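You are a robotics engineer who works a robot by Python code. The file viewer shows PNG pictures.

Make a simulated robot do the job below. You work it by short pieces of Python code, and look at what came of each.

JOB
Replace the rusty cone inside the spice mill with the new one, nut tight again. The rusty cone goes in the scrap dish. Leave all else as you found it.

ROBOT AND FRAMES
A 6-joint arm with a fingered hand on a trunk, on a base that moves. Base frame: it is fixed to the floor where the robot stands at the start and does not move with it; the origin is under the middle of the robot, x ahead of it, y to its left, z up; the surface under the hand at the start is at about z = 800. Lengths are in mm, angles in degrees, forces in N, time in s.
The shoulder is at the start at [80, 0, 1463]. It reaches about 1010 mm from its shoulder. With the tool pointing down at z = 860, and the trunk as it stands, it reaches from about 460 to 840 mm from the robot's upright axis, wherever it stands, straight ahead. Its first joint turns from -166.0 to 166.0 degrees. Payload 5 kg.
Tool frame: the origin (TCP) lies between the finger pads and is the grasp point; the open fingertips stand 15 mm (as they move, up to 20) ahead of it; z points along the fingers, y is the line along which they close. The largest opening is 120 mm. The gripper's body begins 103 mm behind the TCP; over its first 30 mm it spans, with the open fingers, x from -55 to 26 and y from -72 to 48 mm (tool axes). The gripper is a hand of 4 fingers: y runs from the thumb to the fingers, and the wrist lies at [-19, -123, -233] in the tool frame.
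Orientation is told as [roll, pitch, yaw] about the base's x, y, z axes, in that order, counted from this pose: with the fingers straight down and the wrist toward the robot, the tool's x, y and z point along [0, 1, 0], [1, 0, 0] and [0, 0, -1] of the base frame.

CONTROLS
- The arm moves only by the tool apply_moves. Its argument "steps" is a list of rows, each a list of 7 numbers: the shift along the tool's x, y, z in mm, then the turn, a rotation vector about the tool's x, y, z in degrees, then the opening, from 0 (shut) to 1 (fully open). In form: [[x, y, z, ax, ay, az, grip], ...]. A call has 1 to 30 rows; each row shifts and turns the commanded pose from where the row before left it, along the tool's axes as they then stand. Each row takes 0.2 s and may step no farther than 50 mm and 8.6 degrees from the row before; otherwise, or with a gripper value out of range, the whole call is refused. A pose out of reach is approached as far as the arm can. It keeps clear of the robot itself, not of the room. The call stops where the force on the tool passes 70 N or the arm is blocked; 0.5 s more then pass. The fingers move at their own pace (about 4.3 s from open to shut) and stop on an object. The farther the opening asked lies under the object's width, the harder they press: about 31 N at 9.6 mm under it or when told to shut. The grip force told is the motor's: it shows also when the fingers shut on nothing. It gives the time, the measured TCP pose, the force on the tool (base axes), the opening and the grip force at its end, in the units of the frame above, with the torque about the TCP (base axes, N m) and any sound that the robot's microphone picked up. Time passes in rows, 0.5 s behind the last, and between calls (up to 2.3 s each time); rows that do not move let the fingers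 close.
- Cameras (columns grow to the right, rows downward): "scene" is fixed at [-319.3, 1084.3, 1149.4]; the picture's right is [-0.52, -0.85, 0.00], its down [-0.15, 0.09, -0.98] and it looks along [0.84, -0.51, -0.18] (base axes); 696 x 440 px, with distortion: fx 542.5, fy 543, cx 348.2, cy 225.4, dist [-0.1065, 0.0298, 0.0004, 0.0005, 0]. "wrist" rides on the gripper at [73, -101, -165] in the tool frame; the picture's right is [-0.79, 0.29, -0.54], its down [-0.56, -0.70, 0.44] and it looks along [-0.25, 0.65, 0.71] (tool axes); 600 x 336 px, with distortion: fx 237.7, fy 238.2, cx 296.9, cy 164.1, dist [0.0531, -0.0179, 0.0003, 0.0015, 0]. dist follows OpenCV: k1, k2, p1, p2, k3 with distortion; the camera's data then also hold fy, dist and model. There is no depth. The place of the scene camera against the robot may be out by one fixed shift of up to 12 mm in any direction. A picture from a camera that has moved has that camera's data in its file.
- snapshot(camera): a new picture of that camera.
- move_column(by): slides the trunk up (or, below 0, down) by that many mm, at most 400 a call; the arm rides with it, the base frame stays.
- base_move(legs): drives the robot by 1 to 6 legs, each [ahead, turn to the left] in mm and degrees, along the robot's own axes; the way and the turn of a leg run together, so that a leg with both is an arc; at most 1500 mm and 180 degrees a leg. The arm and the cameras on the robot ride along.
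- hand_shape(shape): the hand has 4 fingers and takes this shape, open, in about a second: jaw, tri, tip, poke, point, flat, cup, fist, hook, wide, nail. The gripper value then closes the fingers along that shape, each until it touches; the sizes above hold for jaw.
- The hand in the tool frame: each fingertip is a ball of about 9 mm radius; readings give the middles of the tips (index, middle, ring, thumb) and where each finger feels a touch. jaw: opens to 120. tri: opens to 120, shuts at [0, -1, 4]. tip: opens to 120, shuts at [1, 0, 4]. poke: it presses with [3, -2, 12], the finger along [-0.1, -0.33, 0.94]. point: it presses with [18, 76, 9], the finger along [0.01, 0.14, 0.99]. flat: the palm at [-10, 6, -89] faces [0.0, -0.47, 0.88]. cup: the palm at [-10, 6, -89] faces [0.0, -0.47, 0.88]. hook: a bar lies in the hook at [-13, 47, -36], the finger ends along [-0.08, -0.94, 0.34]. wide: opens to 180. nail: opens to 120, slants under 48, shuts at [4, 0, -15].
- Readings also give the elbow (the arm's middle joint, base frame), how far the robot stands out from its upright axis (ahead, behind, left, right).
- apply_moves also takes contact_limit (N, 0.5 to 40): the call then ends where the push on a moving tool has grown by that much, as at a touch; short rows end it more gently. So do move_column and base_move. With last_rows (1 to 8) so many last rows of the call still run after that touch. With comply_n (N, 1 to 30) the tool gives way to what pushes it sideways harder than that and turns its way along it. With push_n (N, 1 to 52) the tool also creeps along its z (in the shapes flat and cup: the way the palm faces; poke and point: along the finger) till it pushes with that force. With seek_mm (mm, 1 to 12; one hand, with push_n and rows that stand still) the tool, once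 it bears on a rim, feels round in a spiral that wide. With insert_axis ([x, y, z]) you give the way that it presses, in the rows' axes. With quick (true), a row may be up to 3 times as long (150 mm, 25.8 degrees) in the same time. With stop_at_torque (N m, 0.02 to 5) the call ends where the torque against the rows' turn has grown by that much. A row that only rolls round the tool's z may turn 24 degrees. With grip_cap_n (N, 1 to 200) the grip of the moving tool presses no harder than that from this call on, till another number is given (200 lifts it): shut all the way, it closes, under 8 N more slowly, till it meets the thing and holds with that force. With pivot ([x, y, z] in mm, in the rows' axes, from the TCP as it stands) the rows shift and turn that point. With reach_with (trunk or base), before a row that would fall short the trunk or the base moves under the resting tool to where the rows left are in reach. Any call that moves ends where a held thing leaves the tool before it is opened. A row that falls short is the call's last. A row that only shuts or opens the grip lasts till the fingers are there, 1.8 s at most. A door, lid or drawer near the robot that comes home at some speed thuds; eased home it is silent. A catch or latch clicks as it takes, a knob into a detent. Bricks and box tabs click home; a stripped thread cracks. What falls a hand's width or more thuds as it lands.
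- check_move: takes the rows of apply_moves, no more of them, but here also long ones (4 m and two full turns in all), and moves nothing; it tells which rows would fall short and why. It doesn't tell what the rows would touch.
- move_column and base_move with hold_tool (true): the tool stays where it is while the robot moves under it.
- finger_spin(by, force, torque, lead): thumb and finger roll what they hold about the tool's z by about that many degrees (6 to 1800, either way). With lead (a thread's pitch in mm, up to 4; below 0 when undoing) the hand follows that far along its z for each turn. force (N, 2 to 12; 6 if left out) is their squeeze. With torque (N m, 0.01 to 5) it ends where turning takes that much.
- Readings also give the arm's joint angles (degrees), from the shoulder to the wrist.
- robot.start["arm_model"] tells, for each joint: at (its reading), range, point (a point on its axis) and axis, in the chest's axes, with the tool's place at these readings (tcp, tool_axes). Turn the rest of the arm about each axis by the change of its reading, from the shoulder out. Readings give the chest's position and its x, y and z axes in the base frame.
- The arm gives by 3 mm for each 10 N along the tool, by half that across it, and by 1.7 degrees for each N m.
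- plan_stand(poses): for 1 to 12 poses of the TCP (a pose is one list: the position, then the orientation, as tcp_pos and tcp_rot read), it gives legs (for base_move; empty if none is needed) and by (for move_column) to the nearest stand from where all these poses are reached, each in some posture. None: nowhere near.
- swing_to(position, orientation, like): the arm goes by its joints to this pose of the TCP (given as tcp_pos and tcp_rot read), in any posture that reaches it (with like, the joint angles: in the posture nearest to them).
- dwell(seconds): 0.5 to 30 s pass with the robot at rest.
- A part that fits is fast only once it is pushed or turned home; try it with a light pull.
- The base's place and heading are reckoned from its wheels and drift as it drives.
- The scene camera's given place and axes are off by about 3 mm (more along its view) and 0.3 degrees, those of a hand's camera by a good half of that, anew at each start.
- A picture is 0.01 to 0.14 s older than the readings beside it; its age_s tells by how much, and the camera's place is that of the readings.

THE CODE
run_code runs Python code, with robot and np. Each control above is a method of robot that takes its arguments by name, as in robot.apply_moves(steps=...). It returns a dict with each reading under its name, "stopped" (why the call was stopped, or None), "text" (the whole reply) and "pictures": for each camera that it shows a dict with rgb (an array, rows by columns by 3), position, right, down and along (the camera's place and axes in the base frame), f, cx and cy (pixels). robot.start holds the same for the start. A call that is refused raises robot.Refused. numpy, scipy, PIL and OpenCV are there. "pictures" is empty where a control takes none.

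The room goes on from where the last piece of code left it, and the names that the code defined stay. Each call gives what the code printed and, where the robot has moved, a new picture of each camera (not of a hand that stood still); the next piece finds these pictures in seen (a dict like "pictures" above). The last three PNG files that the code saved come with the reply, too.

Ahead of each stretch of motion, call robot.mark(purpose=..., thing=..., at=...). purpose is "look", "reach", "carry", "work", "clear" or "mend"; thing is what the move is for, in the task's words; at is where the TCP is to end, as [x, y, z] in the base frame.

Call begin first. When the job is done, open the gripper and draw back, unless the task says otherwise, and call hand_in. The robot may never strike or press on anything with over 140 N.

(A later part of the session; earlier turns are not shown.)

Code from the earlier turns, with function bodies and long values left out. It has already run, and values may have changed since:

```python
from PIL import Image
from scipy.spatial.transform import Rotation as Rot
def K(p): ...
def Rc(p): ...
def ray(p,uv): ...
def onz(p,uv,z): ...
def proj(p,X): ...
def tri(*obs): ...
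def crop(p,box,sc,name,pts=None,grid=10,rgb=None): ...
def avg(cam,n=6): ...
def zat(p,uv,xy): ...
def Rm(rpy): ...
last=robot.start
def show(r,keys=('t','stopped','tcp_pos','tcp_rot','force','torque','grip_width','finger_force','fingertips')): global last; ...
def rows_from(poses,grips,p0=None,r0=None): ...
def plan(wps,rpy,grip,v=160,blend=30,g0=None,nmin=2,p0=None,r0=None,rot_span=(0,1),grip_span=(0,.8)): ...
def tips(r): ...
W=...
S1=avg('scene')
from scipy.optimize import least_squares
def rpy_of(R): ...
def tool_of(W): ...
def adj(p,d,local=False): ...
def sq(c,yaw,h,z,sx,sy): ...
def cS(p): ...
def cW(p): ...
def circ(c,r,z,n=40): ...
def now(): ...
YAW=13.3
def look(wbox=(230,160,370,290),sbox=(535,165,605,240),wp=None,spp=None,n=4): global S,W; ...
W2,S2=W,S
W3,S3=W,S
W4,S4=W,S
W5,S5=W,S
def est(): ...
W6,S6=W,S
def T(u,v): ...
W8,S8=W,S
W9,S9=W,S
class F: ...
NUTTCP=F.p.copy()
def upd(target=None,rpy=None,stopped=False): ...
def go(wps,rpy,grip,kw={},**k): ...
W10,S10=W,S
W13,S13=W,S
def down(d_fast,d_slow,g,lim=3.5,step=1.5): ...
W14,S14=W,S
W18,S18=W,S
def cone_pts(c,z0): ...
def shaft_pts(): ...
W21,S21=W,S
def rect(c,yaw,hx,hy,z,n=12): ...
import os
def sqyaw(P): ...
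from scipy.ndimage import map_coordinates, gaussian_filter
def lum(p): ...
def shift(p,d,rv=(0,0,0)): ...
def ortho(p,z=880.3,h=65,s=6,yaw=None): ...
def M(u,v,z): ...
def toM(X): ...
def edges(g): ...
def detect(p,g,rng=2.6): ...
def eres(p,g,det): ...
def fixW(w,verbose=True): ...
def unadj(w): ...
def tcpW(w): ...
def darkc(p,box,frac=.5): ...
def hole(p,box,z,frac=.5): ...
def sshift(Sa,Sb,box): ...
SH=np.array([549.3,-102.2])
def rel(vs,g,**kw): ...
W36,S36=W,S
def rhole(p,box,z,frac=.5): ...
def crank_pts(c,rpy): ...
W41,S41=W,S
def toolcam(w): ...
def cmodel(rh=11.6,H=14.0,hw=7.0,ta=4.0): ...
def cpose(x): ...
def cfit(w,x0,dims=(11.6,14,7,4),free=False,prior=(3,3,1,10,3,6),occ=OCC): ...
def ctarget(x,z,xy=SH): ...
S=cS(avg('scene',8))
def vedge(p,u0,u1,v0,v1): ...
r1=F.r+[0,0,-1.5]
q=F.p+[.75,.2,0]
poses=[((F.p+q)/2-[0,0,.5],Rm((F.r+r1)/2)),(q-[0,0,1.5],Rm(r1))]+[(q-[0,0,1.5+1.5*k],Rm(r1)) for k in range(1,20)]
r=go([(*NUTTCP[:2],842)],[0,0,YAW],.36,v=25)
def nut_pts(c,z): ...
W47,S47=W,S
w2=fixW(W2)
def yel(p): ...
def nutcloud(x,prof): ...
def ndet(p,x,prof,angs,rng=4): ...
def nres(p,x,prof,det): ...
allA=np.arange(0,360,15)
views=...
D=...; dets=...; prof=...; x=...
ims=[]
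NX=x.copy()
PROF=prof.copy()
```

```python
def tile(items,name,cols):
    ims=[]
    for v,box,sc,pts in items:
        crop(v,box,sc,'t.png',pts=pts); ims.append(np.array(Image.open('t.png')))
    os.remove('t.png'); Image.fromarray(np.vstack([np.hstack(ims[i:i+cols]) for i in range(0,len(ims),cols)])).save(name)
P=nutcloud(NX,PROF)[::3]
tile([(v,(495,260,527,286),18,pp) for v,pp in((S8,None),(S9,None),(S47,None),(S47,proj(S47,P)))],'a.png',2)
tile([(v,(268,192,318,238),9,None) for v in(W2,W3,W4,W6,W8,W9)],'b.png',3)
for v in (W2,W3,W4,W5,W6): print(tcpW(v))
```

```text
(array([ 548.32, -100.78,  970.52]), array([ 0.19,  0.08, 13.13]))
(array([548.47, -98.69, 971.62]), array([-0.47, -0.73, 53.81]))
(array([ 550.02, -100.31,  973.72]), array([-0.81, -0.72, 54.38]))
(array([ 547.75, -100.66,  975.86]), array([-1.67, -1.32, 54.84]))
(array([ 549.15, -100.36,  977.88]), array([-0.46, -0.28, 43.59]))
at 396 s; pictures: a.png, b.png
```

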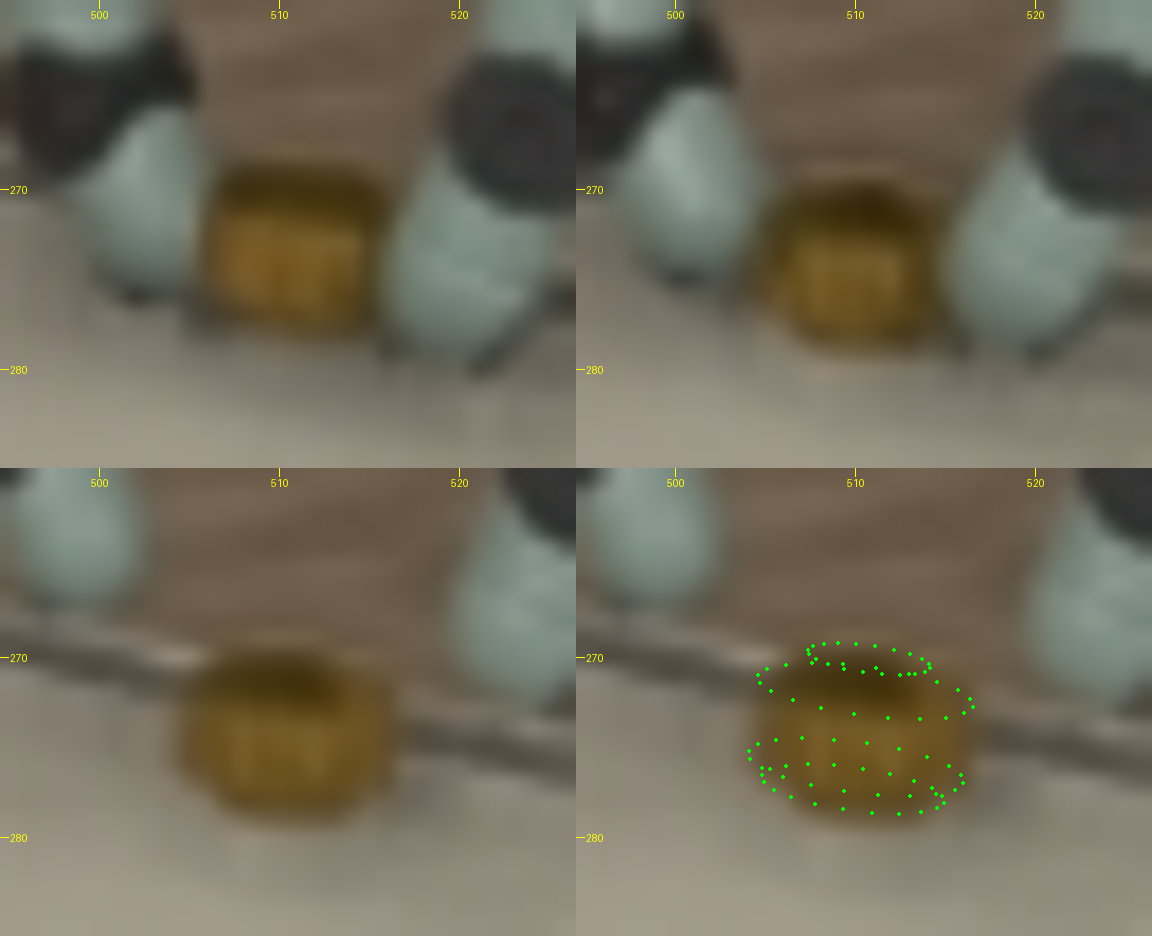

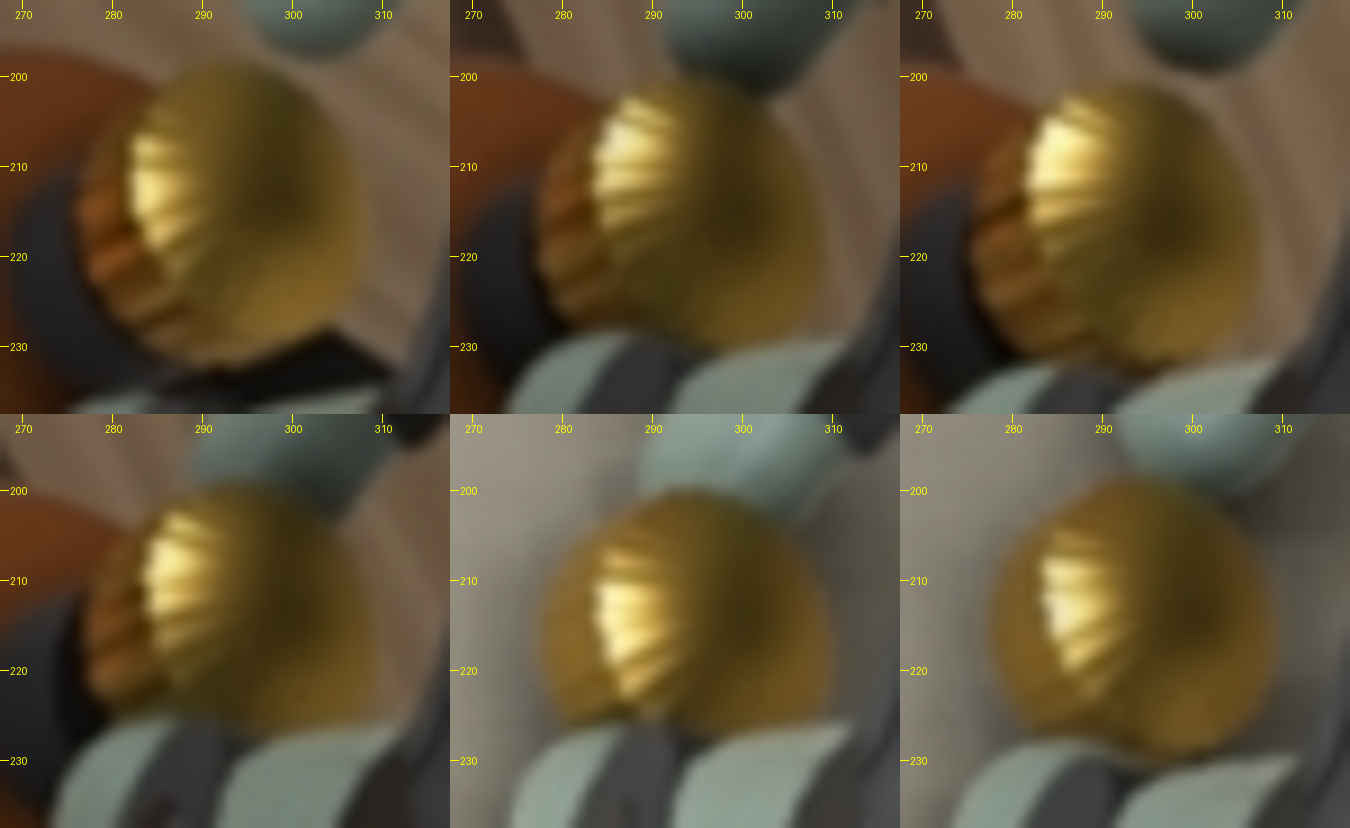

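```python
d=np.array([497.3,158.1])-F.p[:2]
r=rel([(*d*.4,-2),(*d*.4,-4),(*d*.2,-5),(0,0,-3)]+[(0,0,-1.5)]*5,.3,contact_limit=3)
r=rel([(0,0,.5)]+[(0,0,0)]*4,0,grip_cap_n=10)
look(sbox=(480,245,550,300),spp=tips(last)[[0,3]]); W48,S48=W,S
```

```text
t: 398.8
tcp_pos: [498.1, 158.0, 823.3]
tcp_rot: [-0.3, -0.2, 13.2]
force: [-0.7, 0.7, 0.2]
torque: [-0.03, -0.01, 0.0]
grip_width: 34.5
finger_force: 0.1
shape: tip
fingertips: [[0.1, 27.2, 5.1], [-10.7, -5.4, -54.9], [-33.2, -7.5, -65.2], [-1.2, -28.4, 4.0]]
touch: [[3.4, 29.6, 16.3], -, -, -]
joint angles: [-20.3, -8.3, 0.0, 105.1, -5.2, -60.1, 8.1]
joints allow a turn about the tool's z of: [110.0, -140.0]
stopped in row 9: the force on the tool changed by as much as was asked; the commanded pose now lies on the row's line, as far along as the tool got
meas [498.3  158.1  822.67] [-0.26 -0.14 13.2 ] filt [497.82 158.1  822.66]
t: 400.8
tcp_pos: [498.2, 158.1, 823.2]
tcp_rot: [-0.2, -0.2, 13.2]
force: [0.4, -0.5, 0.6]
mean force: [0.32, 0.03, 0.54]
torque: [0.0, -0.03, 0.02]
grip_width: 22.3
finger_force: 10.0
shape: tip
fingertips: [[0.8, 20.3, 4.9], [-11.0, -4.0, -67.8], [-32.1, -5.8, -77.7], [0.5, -20.1, 2.5]]
touch: [[1.6, 15.1, 5.1], -, -, [0.9, -12.2, 2.8]]
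joint angles: [-20.3, -8.3, 0.0, 105.1, -5.2, -60.1, 8.1]
joints allow a turn about the tool's z of: [110.0, -140.0]
meas [498.45 158.16 822.56] [-0.21 -0.14 13.21] filt [498.11 158.13 822.82]
settled [498.69 158.22 821.92] [-0.22 -0.08 13.21]
at 401 s; pictures: scene, wrist, a.png, b.png
```

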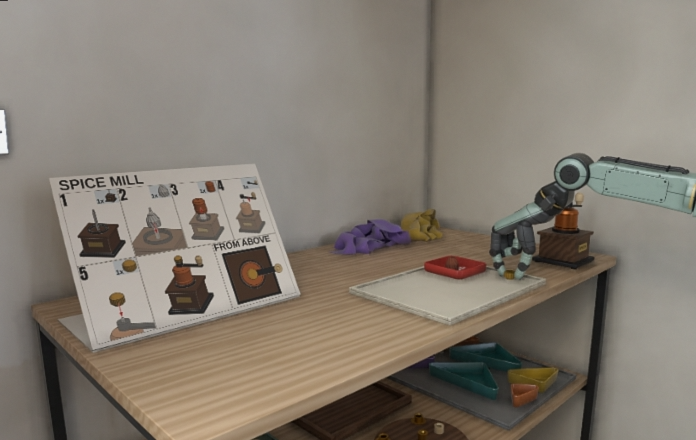

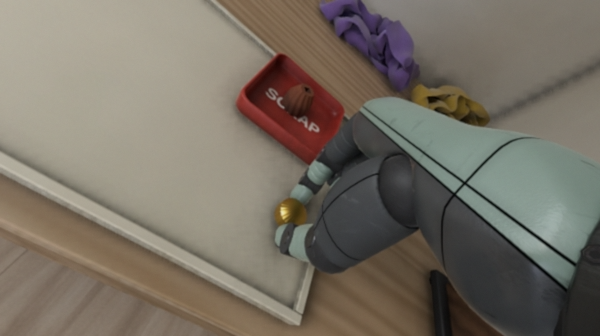

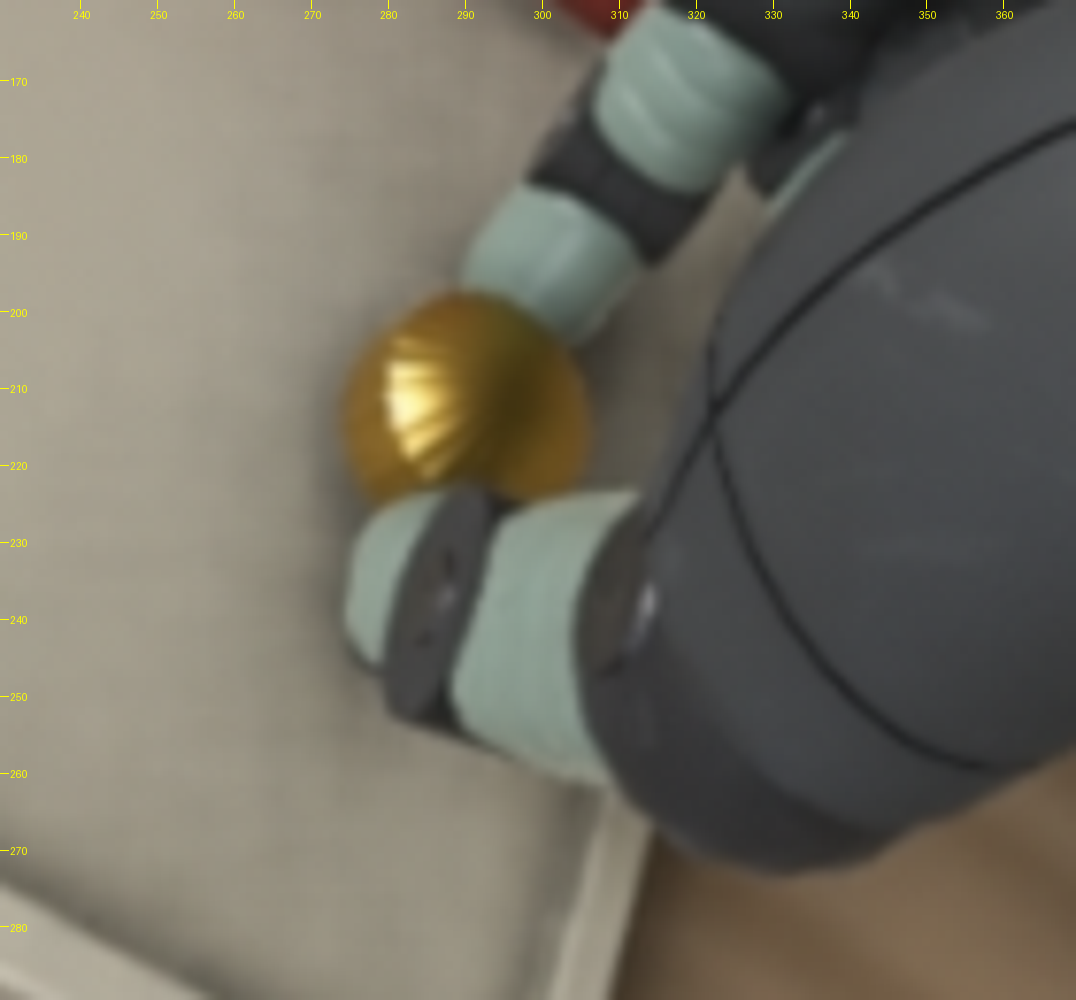

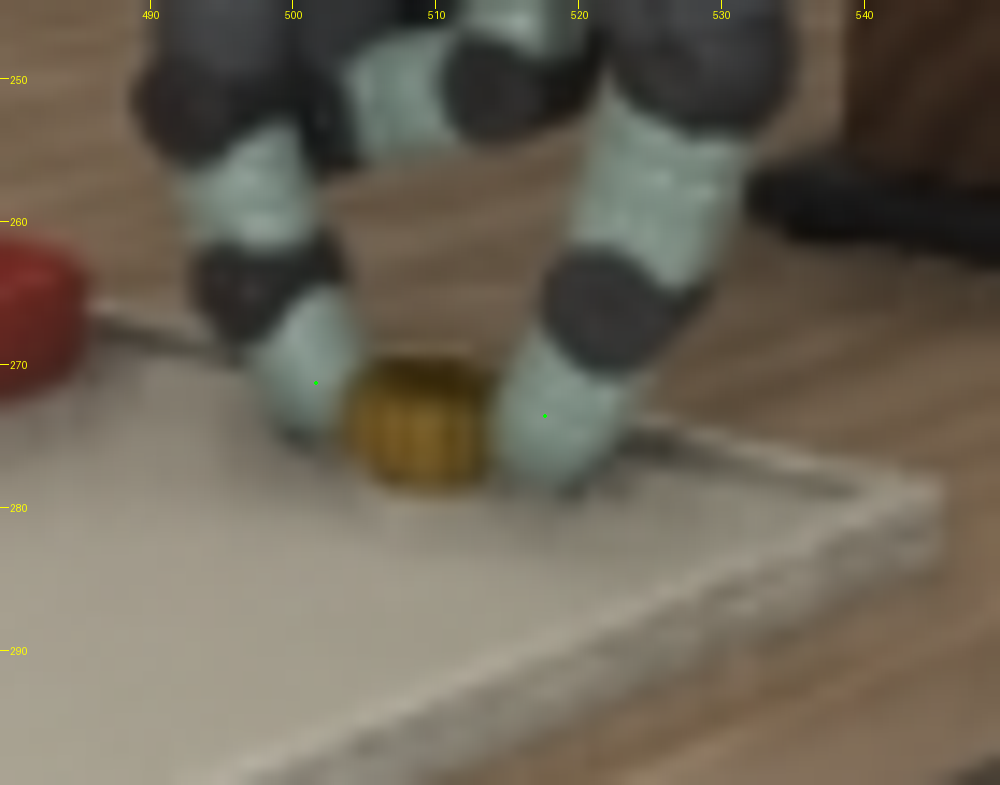

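```python
NG=F.p.copy()
q=np.array([*SH,982.])-Rm([0,0,YAW])@[1.7,1.4,0]
robot.mark(purpose='carry',thing='nut',at=[*map(float,q[:2]),976])
r=go([(*F.p[:2],1000),(*q[:2],1022),q],[-.2,-.1,YAW],0,v=190,blend=90)
look(sbox=(545,175,595,220)); W49,S49=W,S
w=fixW(W); print(tcpW(w))
```

```text
t: 404.9
tcp_pos: [548.2, -106.2, 982.8]
tcp_rot: [-0.2, -0.1, 13.2]
force: [-0.3, -0.4, 0.1]
torque: [0.0, 0.01, 0.01]
grip_width: 22.7
finger_force: 9.6
shape: tip
fingertips: [[0.8, 20.3, 4.9], [-10.7, -2.8, -70.2], [-34.1, -5.3, -78.5], [0.5, -20.1, 2.5]]
touch: [[0.7, 13.9, 4.9], -, -, [1.4, -11.7, 2.1]]
joint angles: [23.3, 5.6, 0.0, 117.7, 20.8, -91.9, -30.0]
joints allow a turn about the tool's z of: [100.0, -50.0]
meas [ 548.   -105.52  982.35] [-0.13 -0.09 13.22] filt [ 548.18 -104.78  982.17]
settled [ 547.79 -104.85  981.89] [-0.05 -0.07 13.24]
(array([ 548.22, -105.59,  982.14]), array([-0.09, -0.08, 13.22]))
at 405 s; pictures: scene, wrist, a.png, b.png
```

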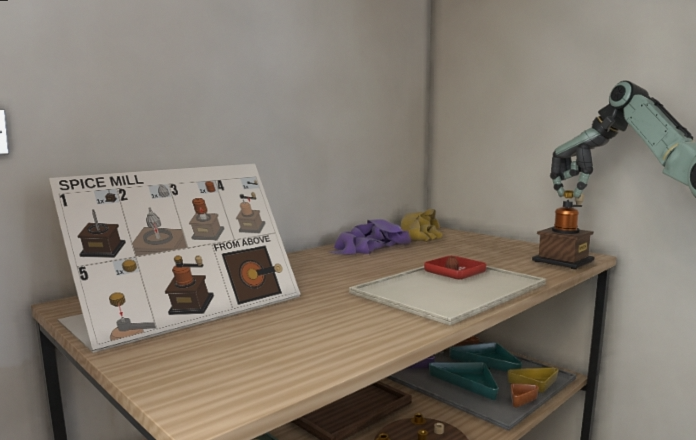

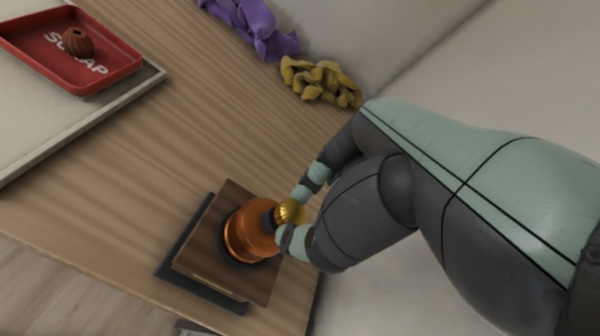

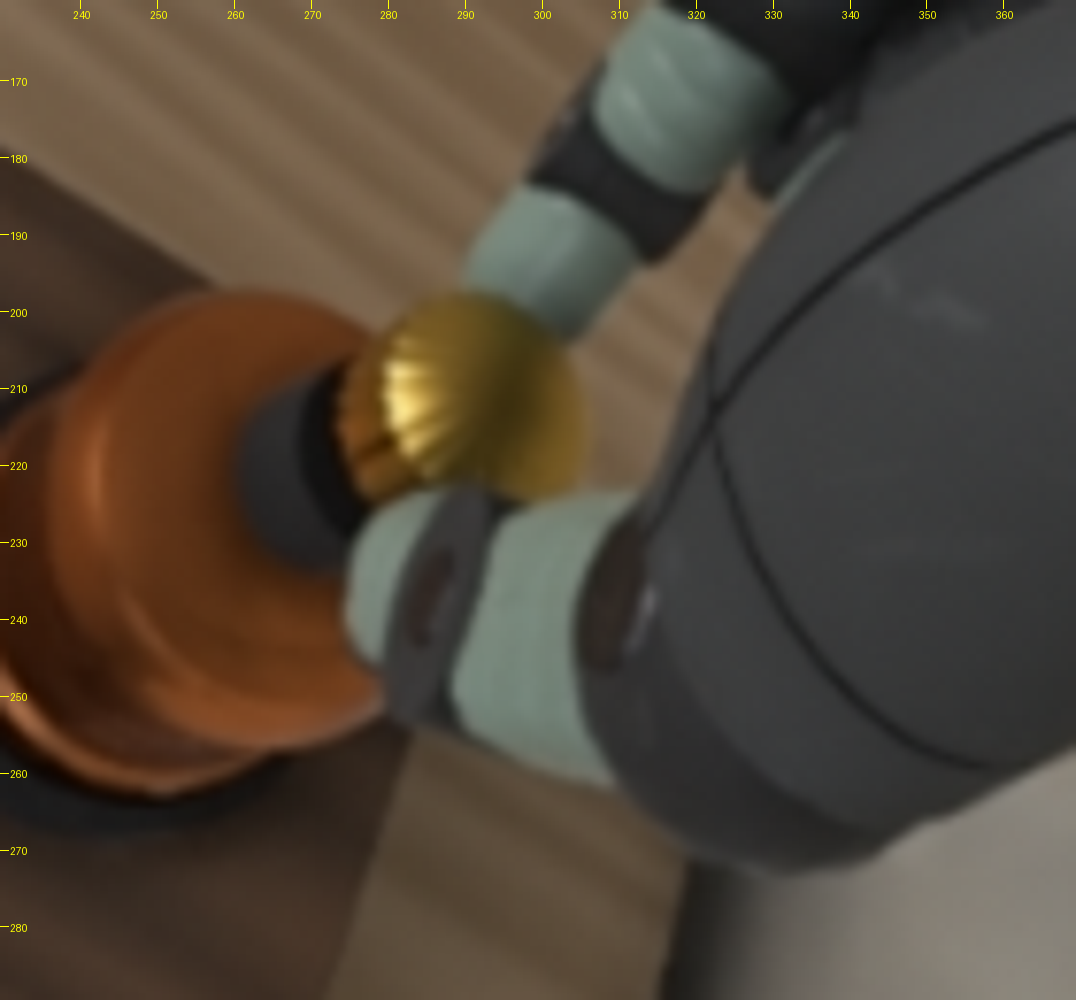

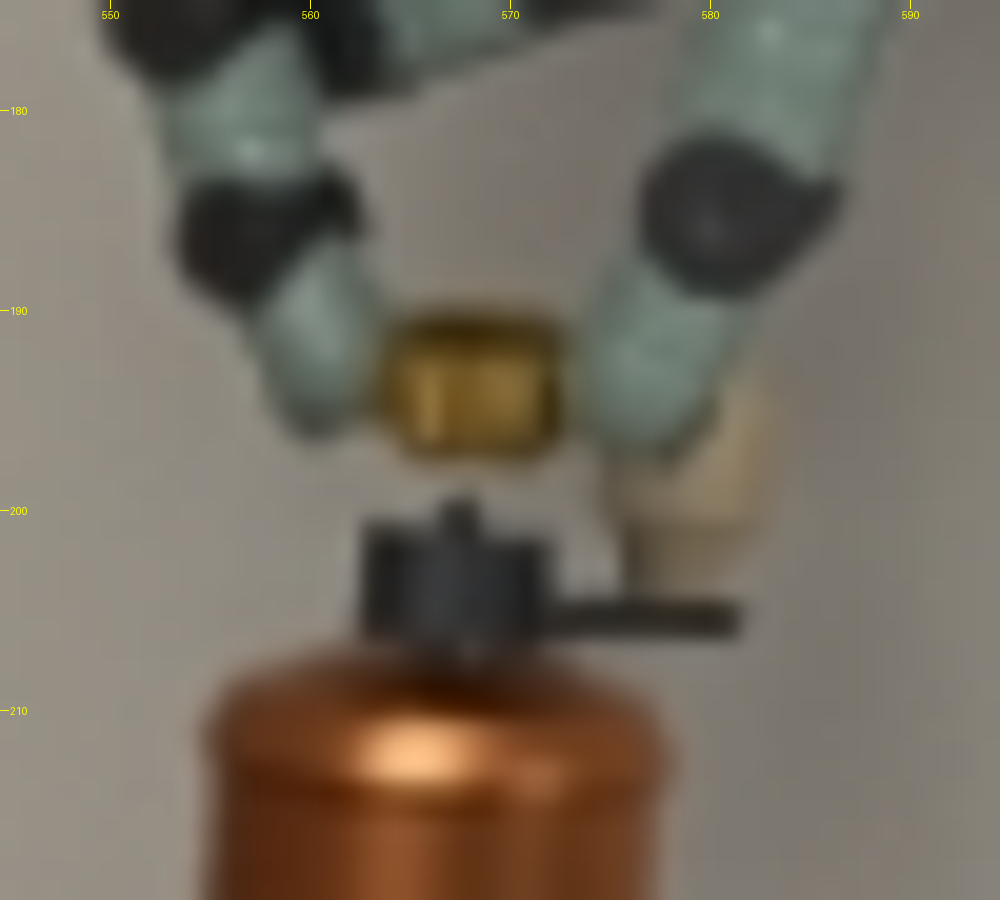

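```python
S49=cS(avg('scene',8))
for Sx in (S1,S2,S49):
    a=Sx['rgb'][186:204,566:570].astype(float).mean(1); print(a[:,2].round(0))
def imshift(A,B,c,rad,x0,mask=None):
    v,u=np.mgrid[int(c[1]-rad):int(c[1]+rad)+1,int(c[0]-rad):int(c[0]+rad)+1]; m=(u-c[0])**2+(v-c[1])**2<rad**2
    if mask: m&=mask(u,v)
    u,v=u[m],v[m]
    ch=lambda p:(lambda a:(a[...,1]-a[...,2])/(a.sum(-1)+60))(p['rgb'].astype(float))
    a,b=ch(A),ch(B)
    return least_squares(lambda x:map_coordinates(b,[v+x[1],u+x[0]],order=3)*x[2]-a[v,u],[*x0,1],loss='soft_l1',f_scale=.02).x
s=imshift(W2,W49,(291.7,215.3),19,(-1.7,-1.7),lambda u,v:v<222); print(s)
ss=imshift(S2,S49,(567.4,198),6,(.4,-4.2),lambda u,v:(v<200)&(abs(u-567.4)<4)); print(ss)
dz=zat(S49,(567.4+ss[0],198+ss[1]),SH)[2]-zat(S49,(567.4,198),SH)[2]; print('dz',dz)
w2=fixW(W2); w=fixW(W49)
A=onz(w2,(291.7,215.3),965.3); B=onz(w,(291.7+s[0],215.3+s[1]),965.3+dz); print(A,B,B-A,tcpW(w2))
tile([(v,(255,190,318,240),9,None) for v in(W2,W49)],'a.png',2)
```

```text
[120. 120. 121. 122. 122. 123. 123. 119.  79.  28.  28.  46.  50.  48.
  48.  42.  34.  35.]
[111. 111. 110. 110. 110. 111. 111. 109.  63.  17.  23.  44.  48.  44.
  44.  39.  33.  36.]
[110. 110. 110. 106.  64.  15.  21.  43.  44.  42.  40.  40.  90. 109.
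  82.  62.  52.  53.]
[-2.37 -0.35  1.  ]
[ 1.2  -4.07  1.  ]
dz 10.653614715983963
[ 549.11 -102.56  965.3 ] [ 548.12 -105.15  975.95] [-0.99 -2.59 10.65] (array([ 548.49, -101.4 ,  970.44]), array([ 0.2 ,  0.08, 13.14]))
at 405 s; pictures: a.png
```

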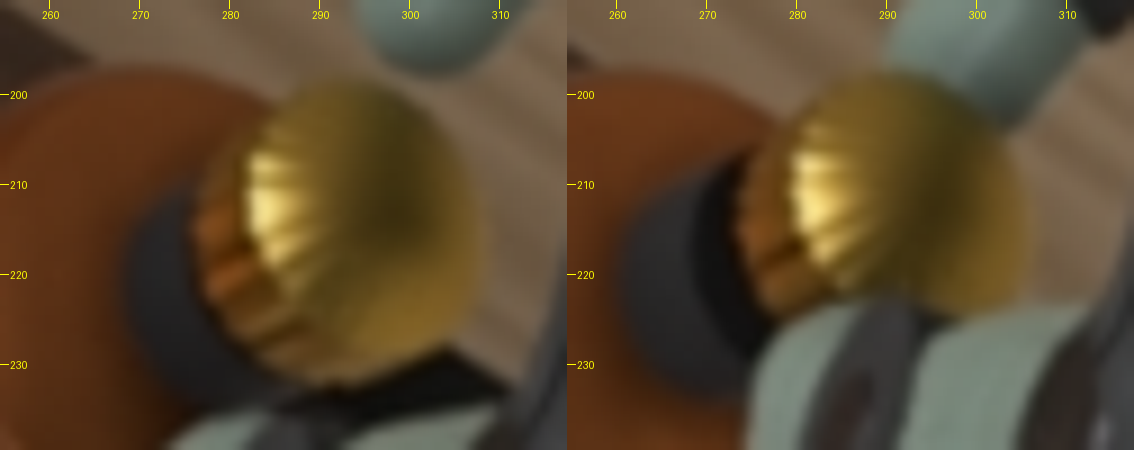

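```python
def imshiftL(A,B,c,rad,x0,mask,sig=1.2):
    v,u=np.mgrid[int(c[1]-rad):int(c[1]+rad)+1,int(c[0]-rad):int(c[0]+rad)+1]; m=((u-c[0])**2+(v-c[1])**2<rad**2)&mask(u,v); u,v=u[m],v[m]
    a=[np.log(gaussian_filter(A['rgb'][...,k].astype(float),sig)+15) for k in range(3)]; b=[np.log(gaussian_filter(B['rgb'][...,k].astype(float),sig)+15) for k in range(3)]
    return least_squares(lambda x:np.concatenate([map_coordinates(b[k],[v+x[1],u+x[0]],order=1)+x[2+k]-a[k][v,u] for k in range(3)]),[*x0,0,0,0],loss='soft_l1',f_scale=.04,diff_step=1e-2).x
for rad in(13,15,17):
    s=imshiftL(W2,W49,(291.7,215.3),rad,(-2.2,-1.1),lambda u,v:v<221); print(s[:2],onz(w,(291.7+s[0],215.3+s[1]),965.3+dz)-A)
for Sx,rows in((S1,(197,200)),(S2,(197,200)),(S2,(194,196)),(S49,(190,192)),(S49,(196,198)),(S49,(200,201))):
    a=Sx['rgb'][rows[0]:rows[1],560:577,2].astype(float).mean(0); print(a.round(0))
```

```text
[-2.36 -0.91] [-0.56 -2.32 10.65]
[-2.35 -0.9 ] [-0.57 -2.33 10.65]
[-2.26 -0.78] [-0.6  -2.46 10.65]
[132. 128.  84.  40.  39.  44.  35.  44.  57.  56.  36.  54.  52.  80.
 106.  87.  87.]
[ 96. 110.  74.  39.  38.  44.  35.  44.  51.  50.  28.  45.  35.  64.
  92.  86.  88.]
[107. 114. 110.  90.  66.  50.  39.  32.  38.  50.  66.  81.  94. 103.
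  98.  86. 102.]
[130. 124. 106.  87.  72.  59.  44.  37.  37.  40.  46.  52.  64.  86.
  94.  98. 108.]
[ 86.  92. 106. 103.  82.  52.  52.  34.  38.  36.  36.  36.  41.  74.
  80.  74.  80.]
[124. 123. 124. 114. 116. 121. 107.  58.  56. 105. 113. 112. 112. 111.
  97.  75.  71.]
at 405 s; pictures: none, as the robot has not moved
```

```python
def nutrise(Sx):
    def top(p):
        a=p['rgb'][186:200,566:570,2].astype(float).mean(1); k=np.argmin(a[:11]); bg=a[max(k-4,0)]; return 186+k-.5-((bg-a[max(k-3,0):k])/(bg-a[k])).clip(0,1).sum()
    return (top(S2)-top(Sx))*2.62
r=rel([(.3,1.4,0),(.2,1.0,-.4),(0,0,-.8)]+[(0,0,-.8)]*12,0,contact_limit=3)
look(sbox=(545,175,595,220)); W50,S50=W,S
dz=nutrise(S); w=fixW(W); s=imshiftL(W2,W,(291.7,215.3),15,(-2.2,-1.1),lambda u,v:v<221)
print(nutrise(S49),nutrise(S5),dz,tcpW(w),s[:2],onz(w,(291.7+s[0],215.3+s[1]),965.3+dz)-A)
```

```text
t: 407.9
tcp_pos: [548.1, -103.3, 977.4]
tcp_rot: [-0.3, 0.0, 13.4]
force: [-0.3, -1.6, 0.8]
torque: [0.04, -0.03, 0.03]
grip_width: 21.4
finger_force: 10.0
shape: tip
fingertips: [[0.8, 20.3, 4.9], [-10.7, -2.8, -70.2], [-34.1, -5.3, -78.5], [0.1, -19.9, 4.0]]
touch: [[1.3, 13.9, 4.5], -, -, [1.5, -11.7, 3.9]]
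joint angles: [22.8, 5.1, 0.0, 117.1, 20.6, -90.7, -30.1]
joints allow a turn about the tool's z of: [100.0, -50.0]
stopped in row 13: the force on the tool changed by as much as was asked; the commanded pose now lies on the row's line, as far along as the tool got
meas [ 548.39 -103.44  976.88] [-0.23  0.01 13.31] filt [ 548.53 -102.93  976.87]
settled [ 548.68 -103.57  976.37] [-0.16  0.02 13.21]
10.489192982456156 3.6474262820512986 3.790913580246952 (array([ 548.95, -103.21,  975.41]), array([-0.15,  0.01, 13.19])) [-2.24 -1.03] [ 0.42 -0.02  3.79]
at 408 s; pictures: scene, wrist, a.png, b.png
```

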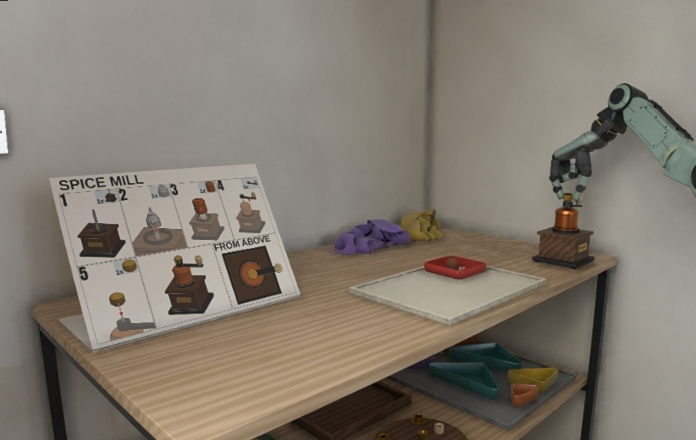

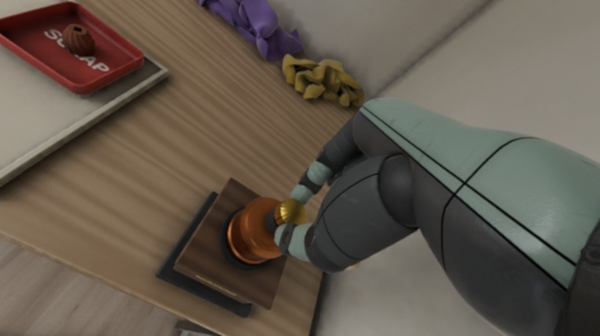

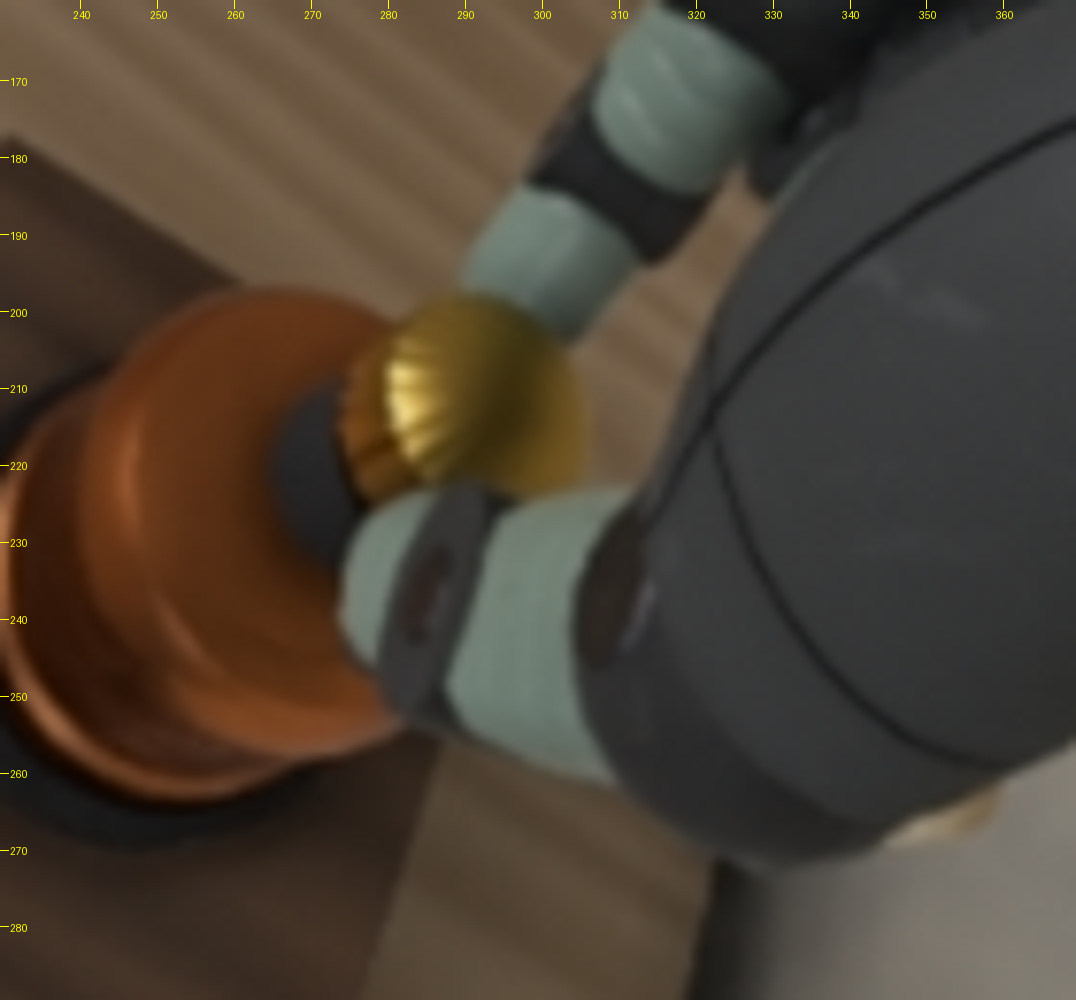

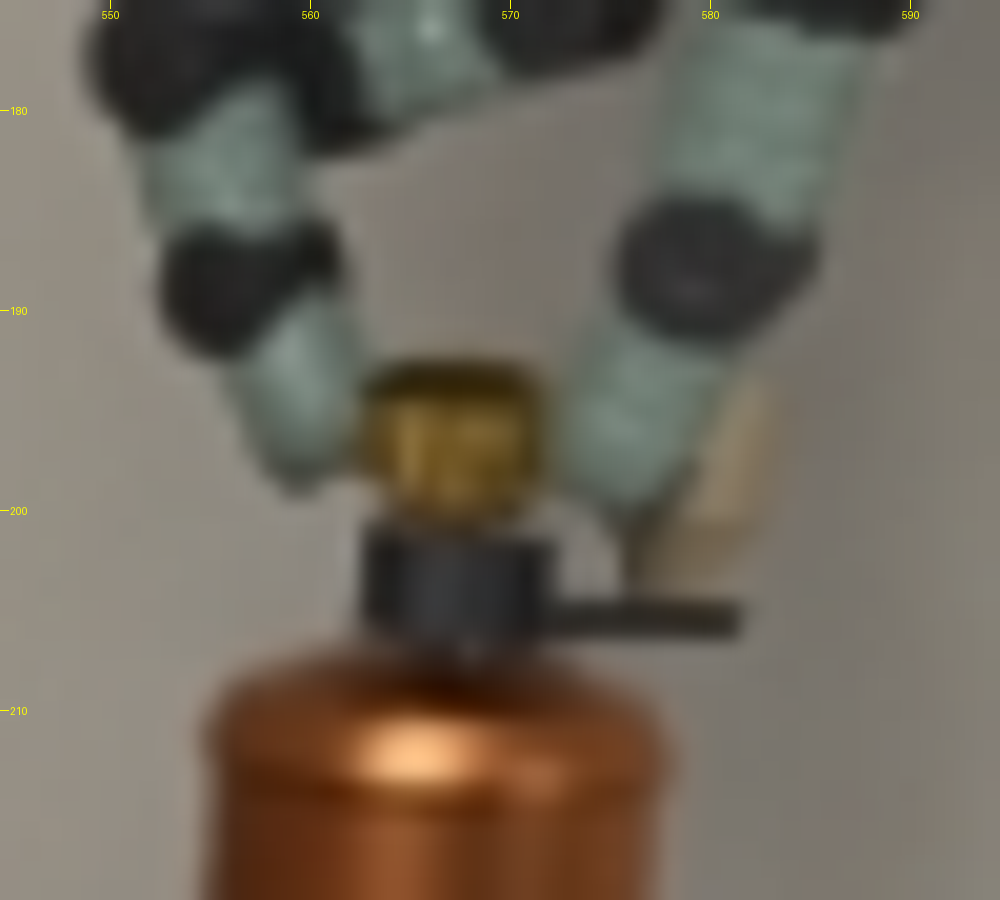

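```python
robot.mark(purpose='work',thing='nut',at=[549.3,-102.2,970])
r=show(robot.apply_moves(steps=[[0,0,0,0,0,0,0]]*2+[[0,0,0,0,0,a,0] for a in(3,6,8,8,8,8,8,8,8,8,8,6,3)],pivot=[.9,.8,0],push_n=3,stop_at_torque=.15))
print(nutrise(cS(avg('scene',3))))
r=show(robot.apply_moves(steps=[[0,0,-.6,0,0,0,0]]*4+[[0,0,0,0,0,0,0]]*3))
upd()
look(sbox=(545,175,595,220)); W51,S51=W,S; print(nutrise(S))
```

```text
t: 411.2
tcp_pos: [546.4, -99.8, 975.9]
tcp_rot: [0.1, 0.0, -76.6]
force: [-2.7, -1.7, 1.8]
torque: [0.02, 0.01, 0.03]
grip_width: 21.7
finger_force: 10.0
shape: tip
fingertips: [[0.8, 20.3, 4.9], [-10.7, -2.8, -70.2], [-34.1, -5.3, -78.5], [0.1, -19.9, 4.0]]
touch: [[0.1, 14.3, 5.6], -, -, [0.2, -12.0, 4.2]]
joint angles: [-2.0, 9.8, 0.0, 110.8, -38.2, -107.8, 62.4]
joints allow a turn about the tool's z of: [10.0, -140.0]
15.789866666666677
t: 412.7
tcp_pos: [546.4, -100.3, 976.3]
tcp_rot: [-0.3, 0.3, -76.6]
force: [-3.9, 1.1, -1.0]
mean force: [-3.4, 1.21, -1.29]
torque: [0.0, 0.01, 0.04]
grip_width: 22.2
finger_force: 10.6
shape: tip
fingertips: [[0.8, 20.3, 4.9], [-10.7, -2.8, -70.2], [-34.1, -5.3, -78.5], [0.0, -19.6, 2.8]]
touch: [[1.3, 12.8, 4.4], -, -, [0.9, -13.1, 3.4]]
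joint angles: [-1.9, 10.0, 0.0, 110.8, -38.2, -108.0, 62.1]
joints allow a turn about the tool's z of: [10.0, -140.0]
settled [ 546.9  -100.55  975.73] [ -0.18   0.11 -76.65]
16.25127777777779
at 413 s; pictures: scene, wrist, a.png, b.png
```

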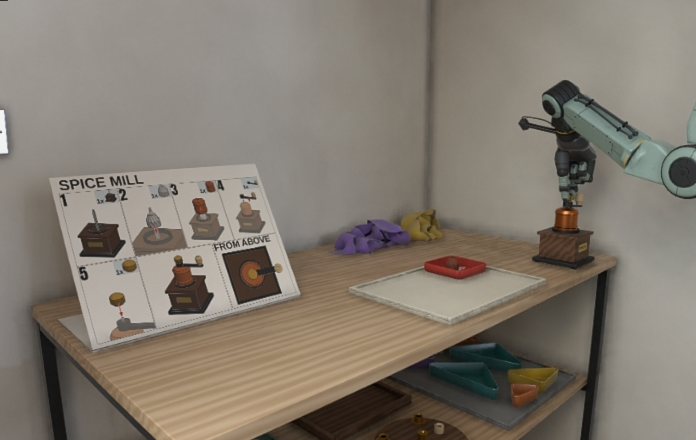

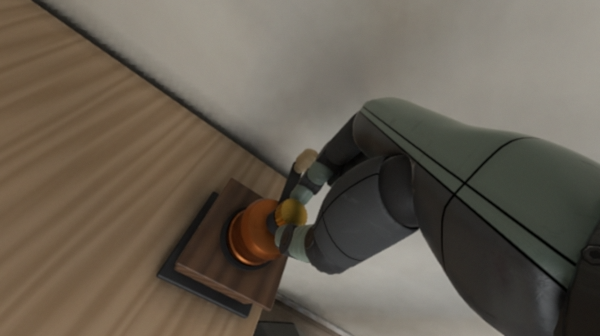

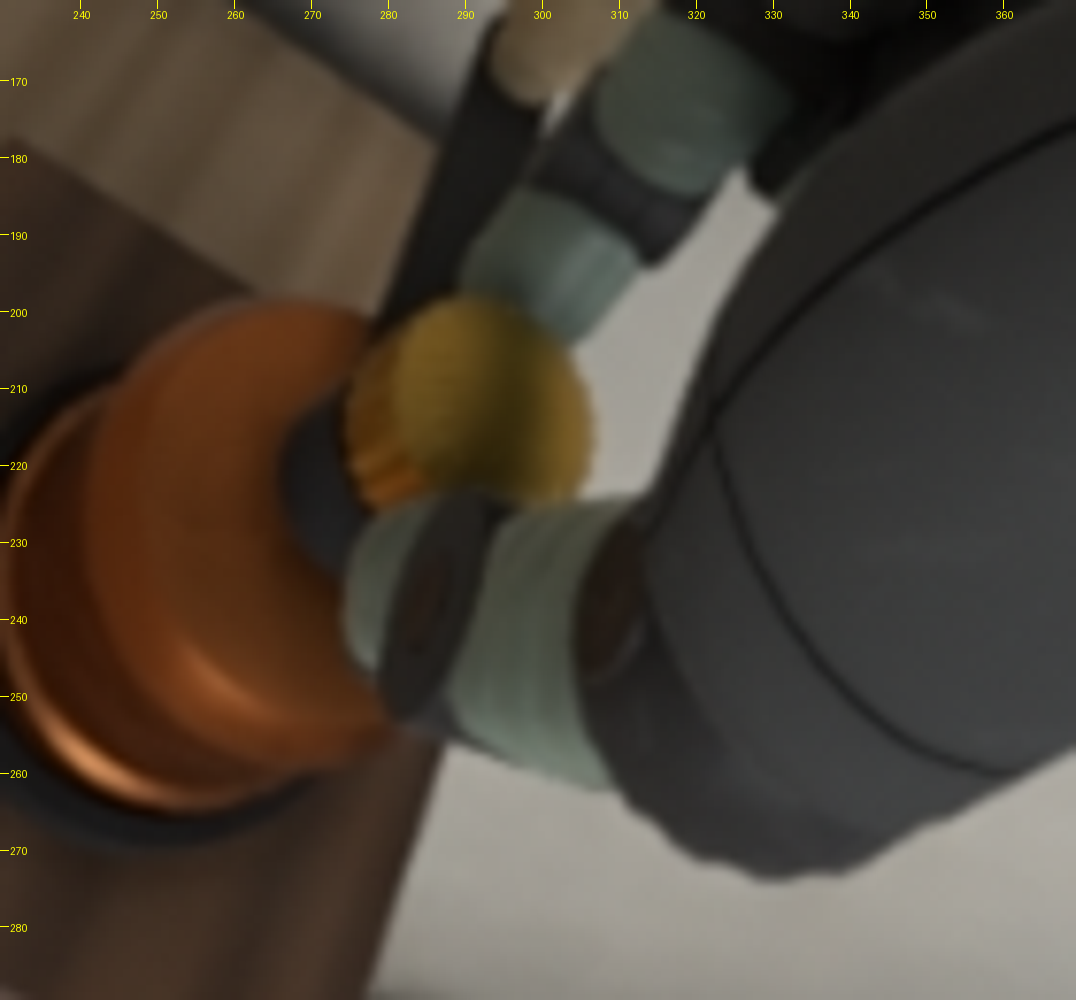

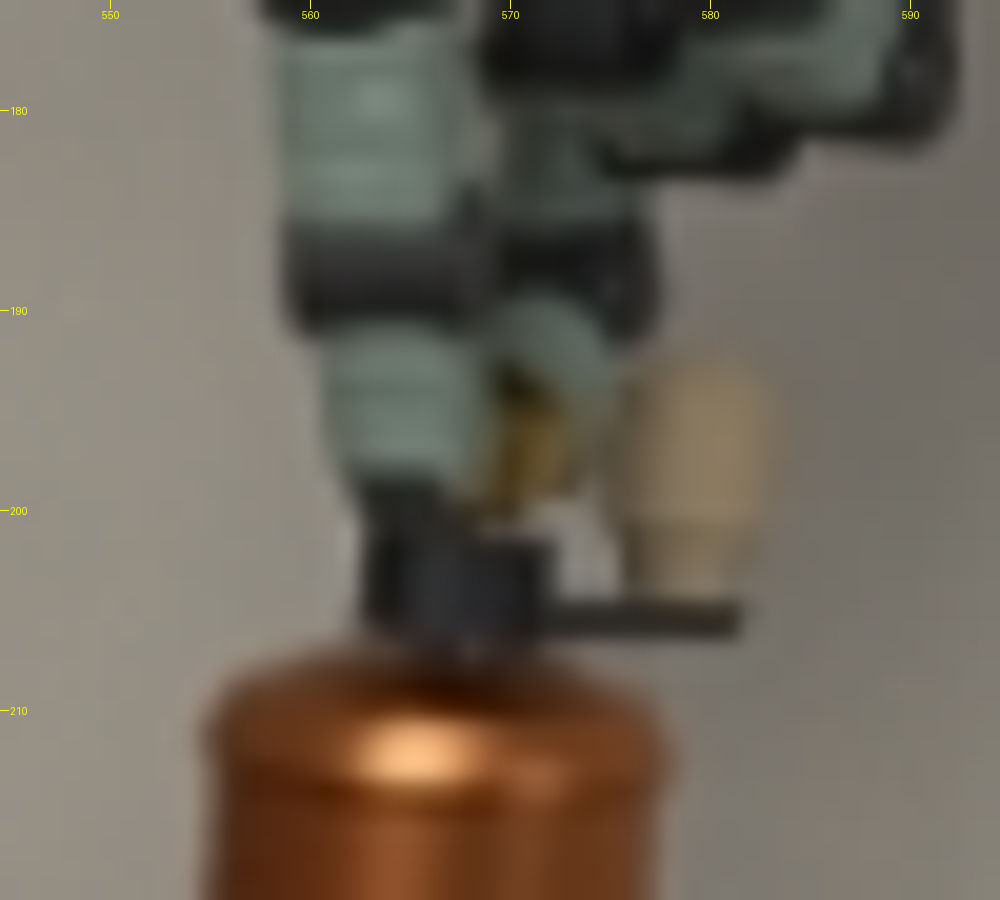

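```python
r=show(robot.apply_moves(steps=[[-.4,0,.8,0,0,0,0],[0,0,0,0,0,0,.3]]+[[0,0,.2,0,0,-a,.3] for a in(6,14,22,22,16,10)],grip_cap_n=200))
Sx=cS(avg('scene',4)); w=fixW(cW(avg('wrist',2))); print(nutrise(Sx),tcpW(w))
crop(Sx,(545,175,595,220),18,'c.png')
```

```text
t: 415.9
tcp_pos: [546.6, -101.7, 975.0]
tcp_rot: [-0.2, -0.3, 13.6]
force: [-0.3, 1.2, 0.8]
torque: [0.03, 0.01, 0.0]
grip_width: 35.8
finger_force: 0.1
shape: tip
fingertips: [[-0.1, 27.5, 5.3], [-10.8, -5.4, -55.3], [-32.7, -8.9, -66.2], [-0.4, -27.7, 3.1]]
joint angles: [22.8, 4.7, 0.0, 117.2, 20.9, -90.3, -30.3]
joints allow a turn about the tool's z of: [100.0, -50.0]
3.5859329983249446 (array([ 547.65, -100.41,  974.12]), array([-0.13, -0.42, 13.57]))
at 416 s; pictures: scene, wrist, c.png
```

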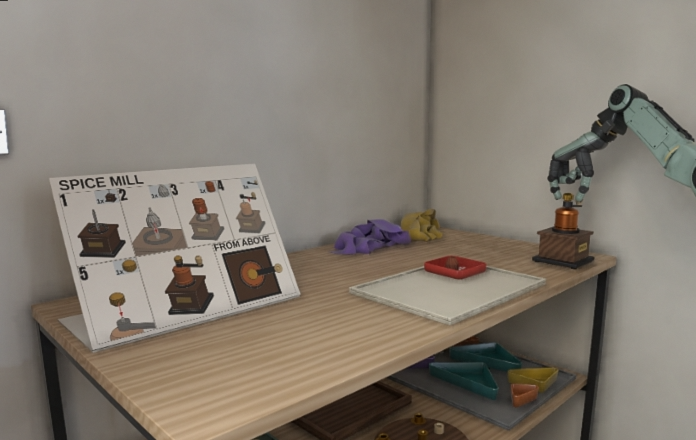

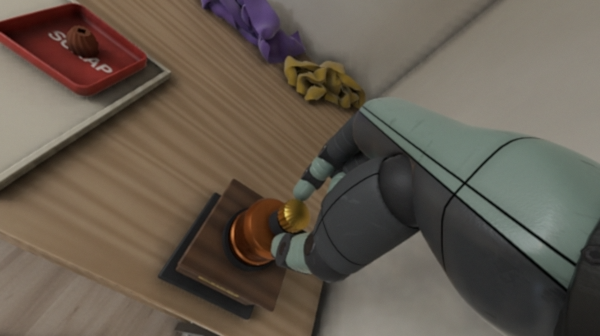

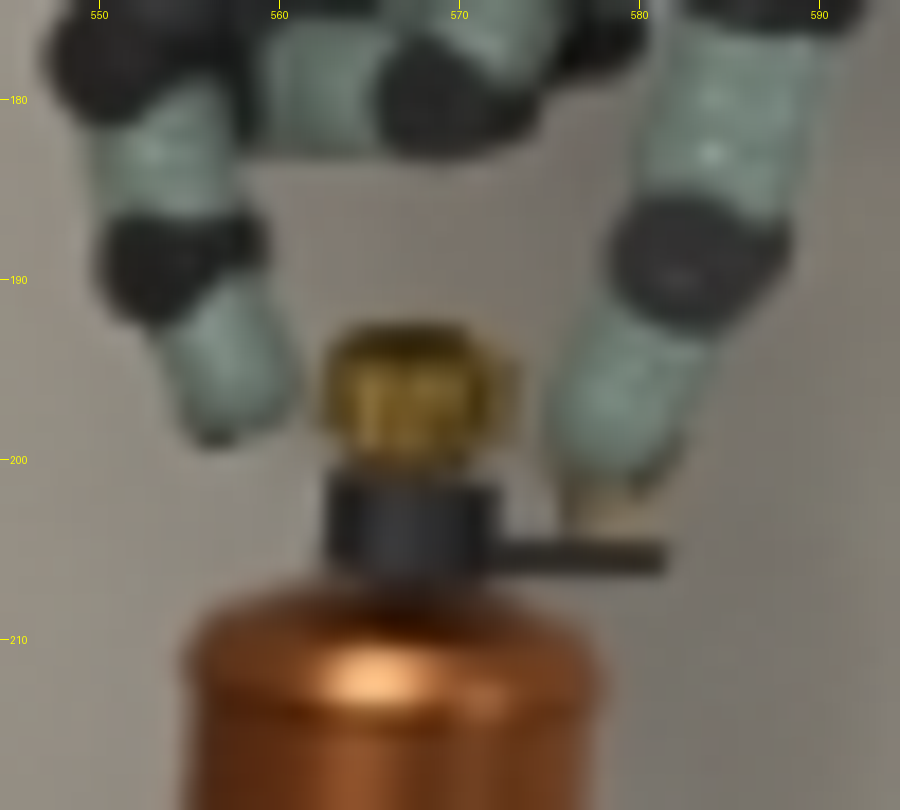

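```python
upd()
r=rel([(.8,-.9,-.6),(.7,-.9,-.5)],.27)
r=show(robot.finger_spin(by=1800,force=8,lead=1.0,torque=.15))
look(sbox=(545,175,595,220)); print(nutrise(S))
```

```text
t: 416.6
tcp_pos: [548.5, -102.4, 974.2]
tcp_rot: [-0.2, -0.3, 13.5]
force: [-0.6, -0.4, -0.3]
torque: [0.0, 0.0, -0.05]
grip_width: 32.6
finger_force: 0.0
shape: tip
fingertips: [[1.0, 24.1, 5.0], [-12.0, -3.7, -55.2], [-33.5, -9.6, -64.9], [-0.8, -26.1, 2.5]]
joint angles: [23.0, 4.9, 0.0, 116.9, 20.9, -90.2, -30.4]
joints allow a turn about the tool's z of: [100.0, -50.0]
meas [ 548.66 -102.09  973.56] [-0.12 -0.31 13.46] filt [ 548.56 -102.33  973.56]
t: 500.8
tcp_pos: [539.8, -102.9, 973.1]
tcp_rot: [-0.5, -0.6, -67.1]
force: [-0.5, 0.1, 0.2]
mean force: [-1.26, 0.05, -0.18]
torque: [-0.04, -0.02, 0.0]
grip_width: 32.7
finger_force: 0.0
shape: tip
fingertips: [[0.8, 23.5, 3.5], [-12.4, -6.7, -59.6], [-32.6, -7.7, -67.1], [-1.4, -24.9, 2.7]]
joint angles: [-0.7, 6.4, 0.0, 114.5, -35.6, -102.5, 54.0]
fingers rolled: 1283.0
strokes: 28
settled [ 539.23 -103.68  970.21] [ -0.48  -0.66 -67.1 ]
11.336082304526736
at 501 s; pictures: scene, wrist, a.png, b.png
```

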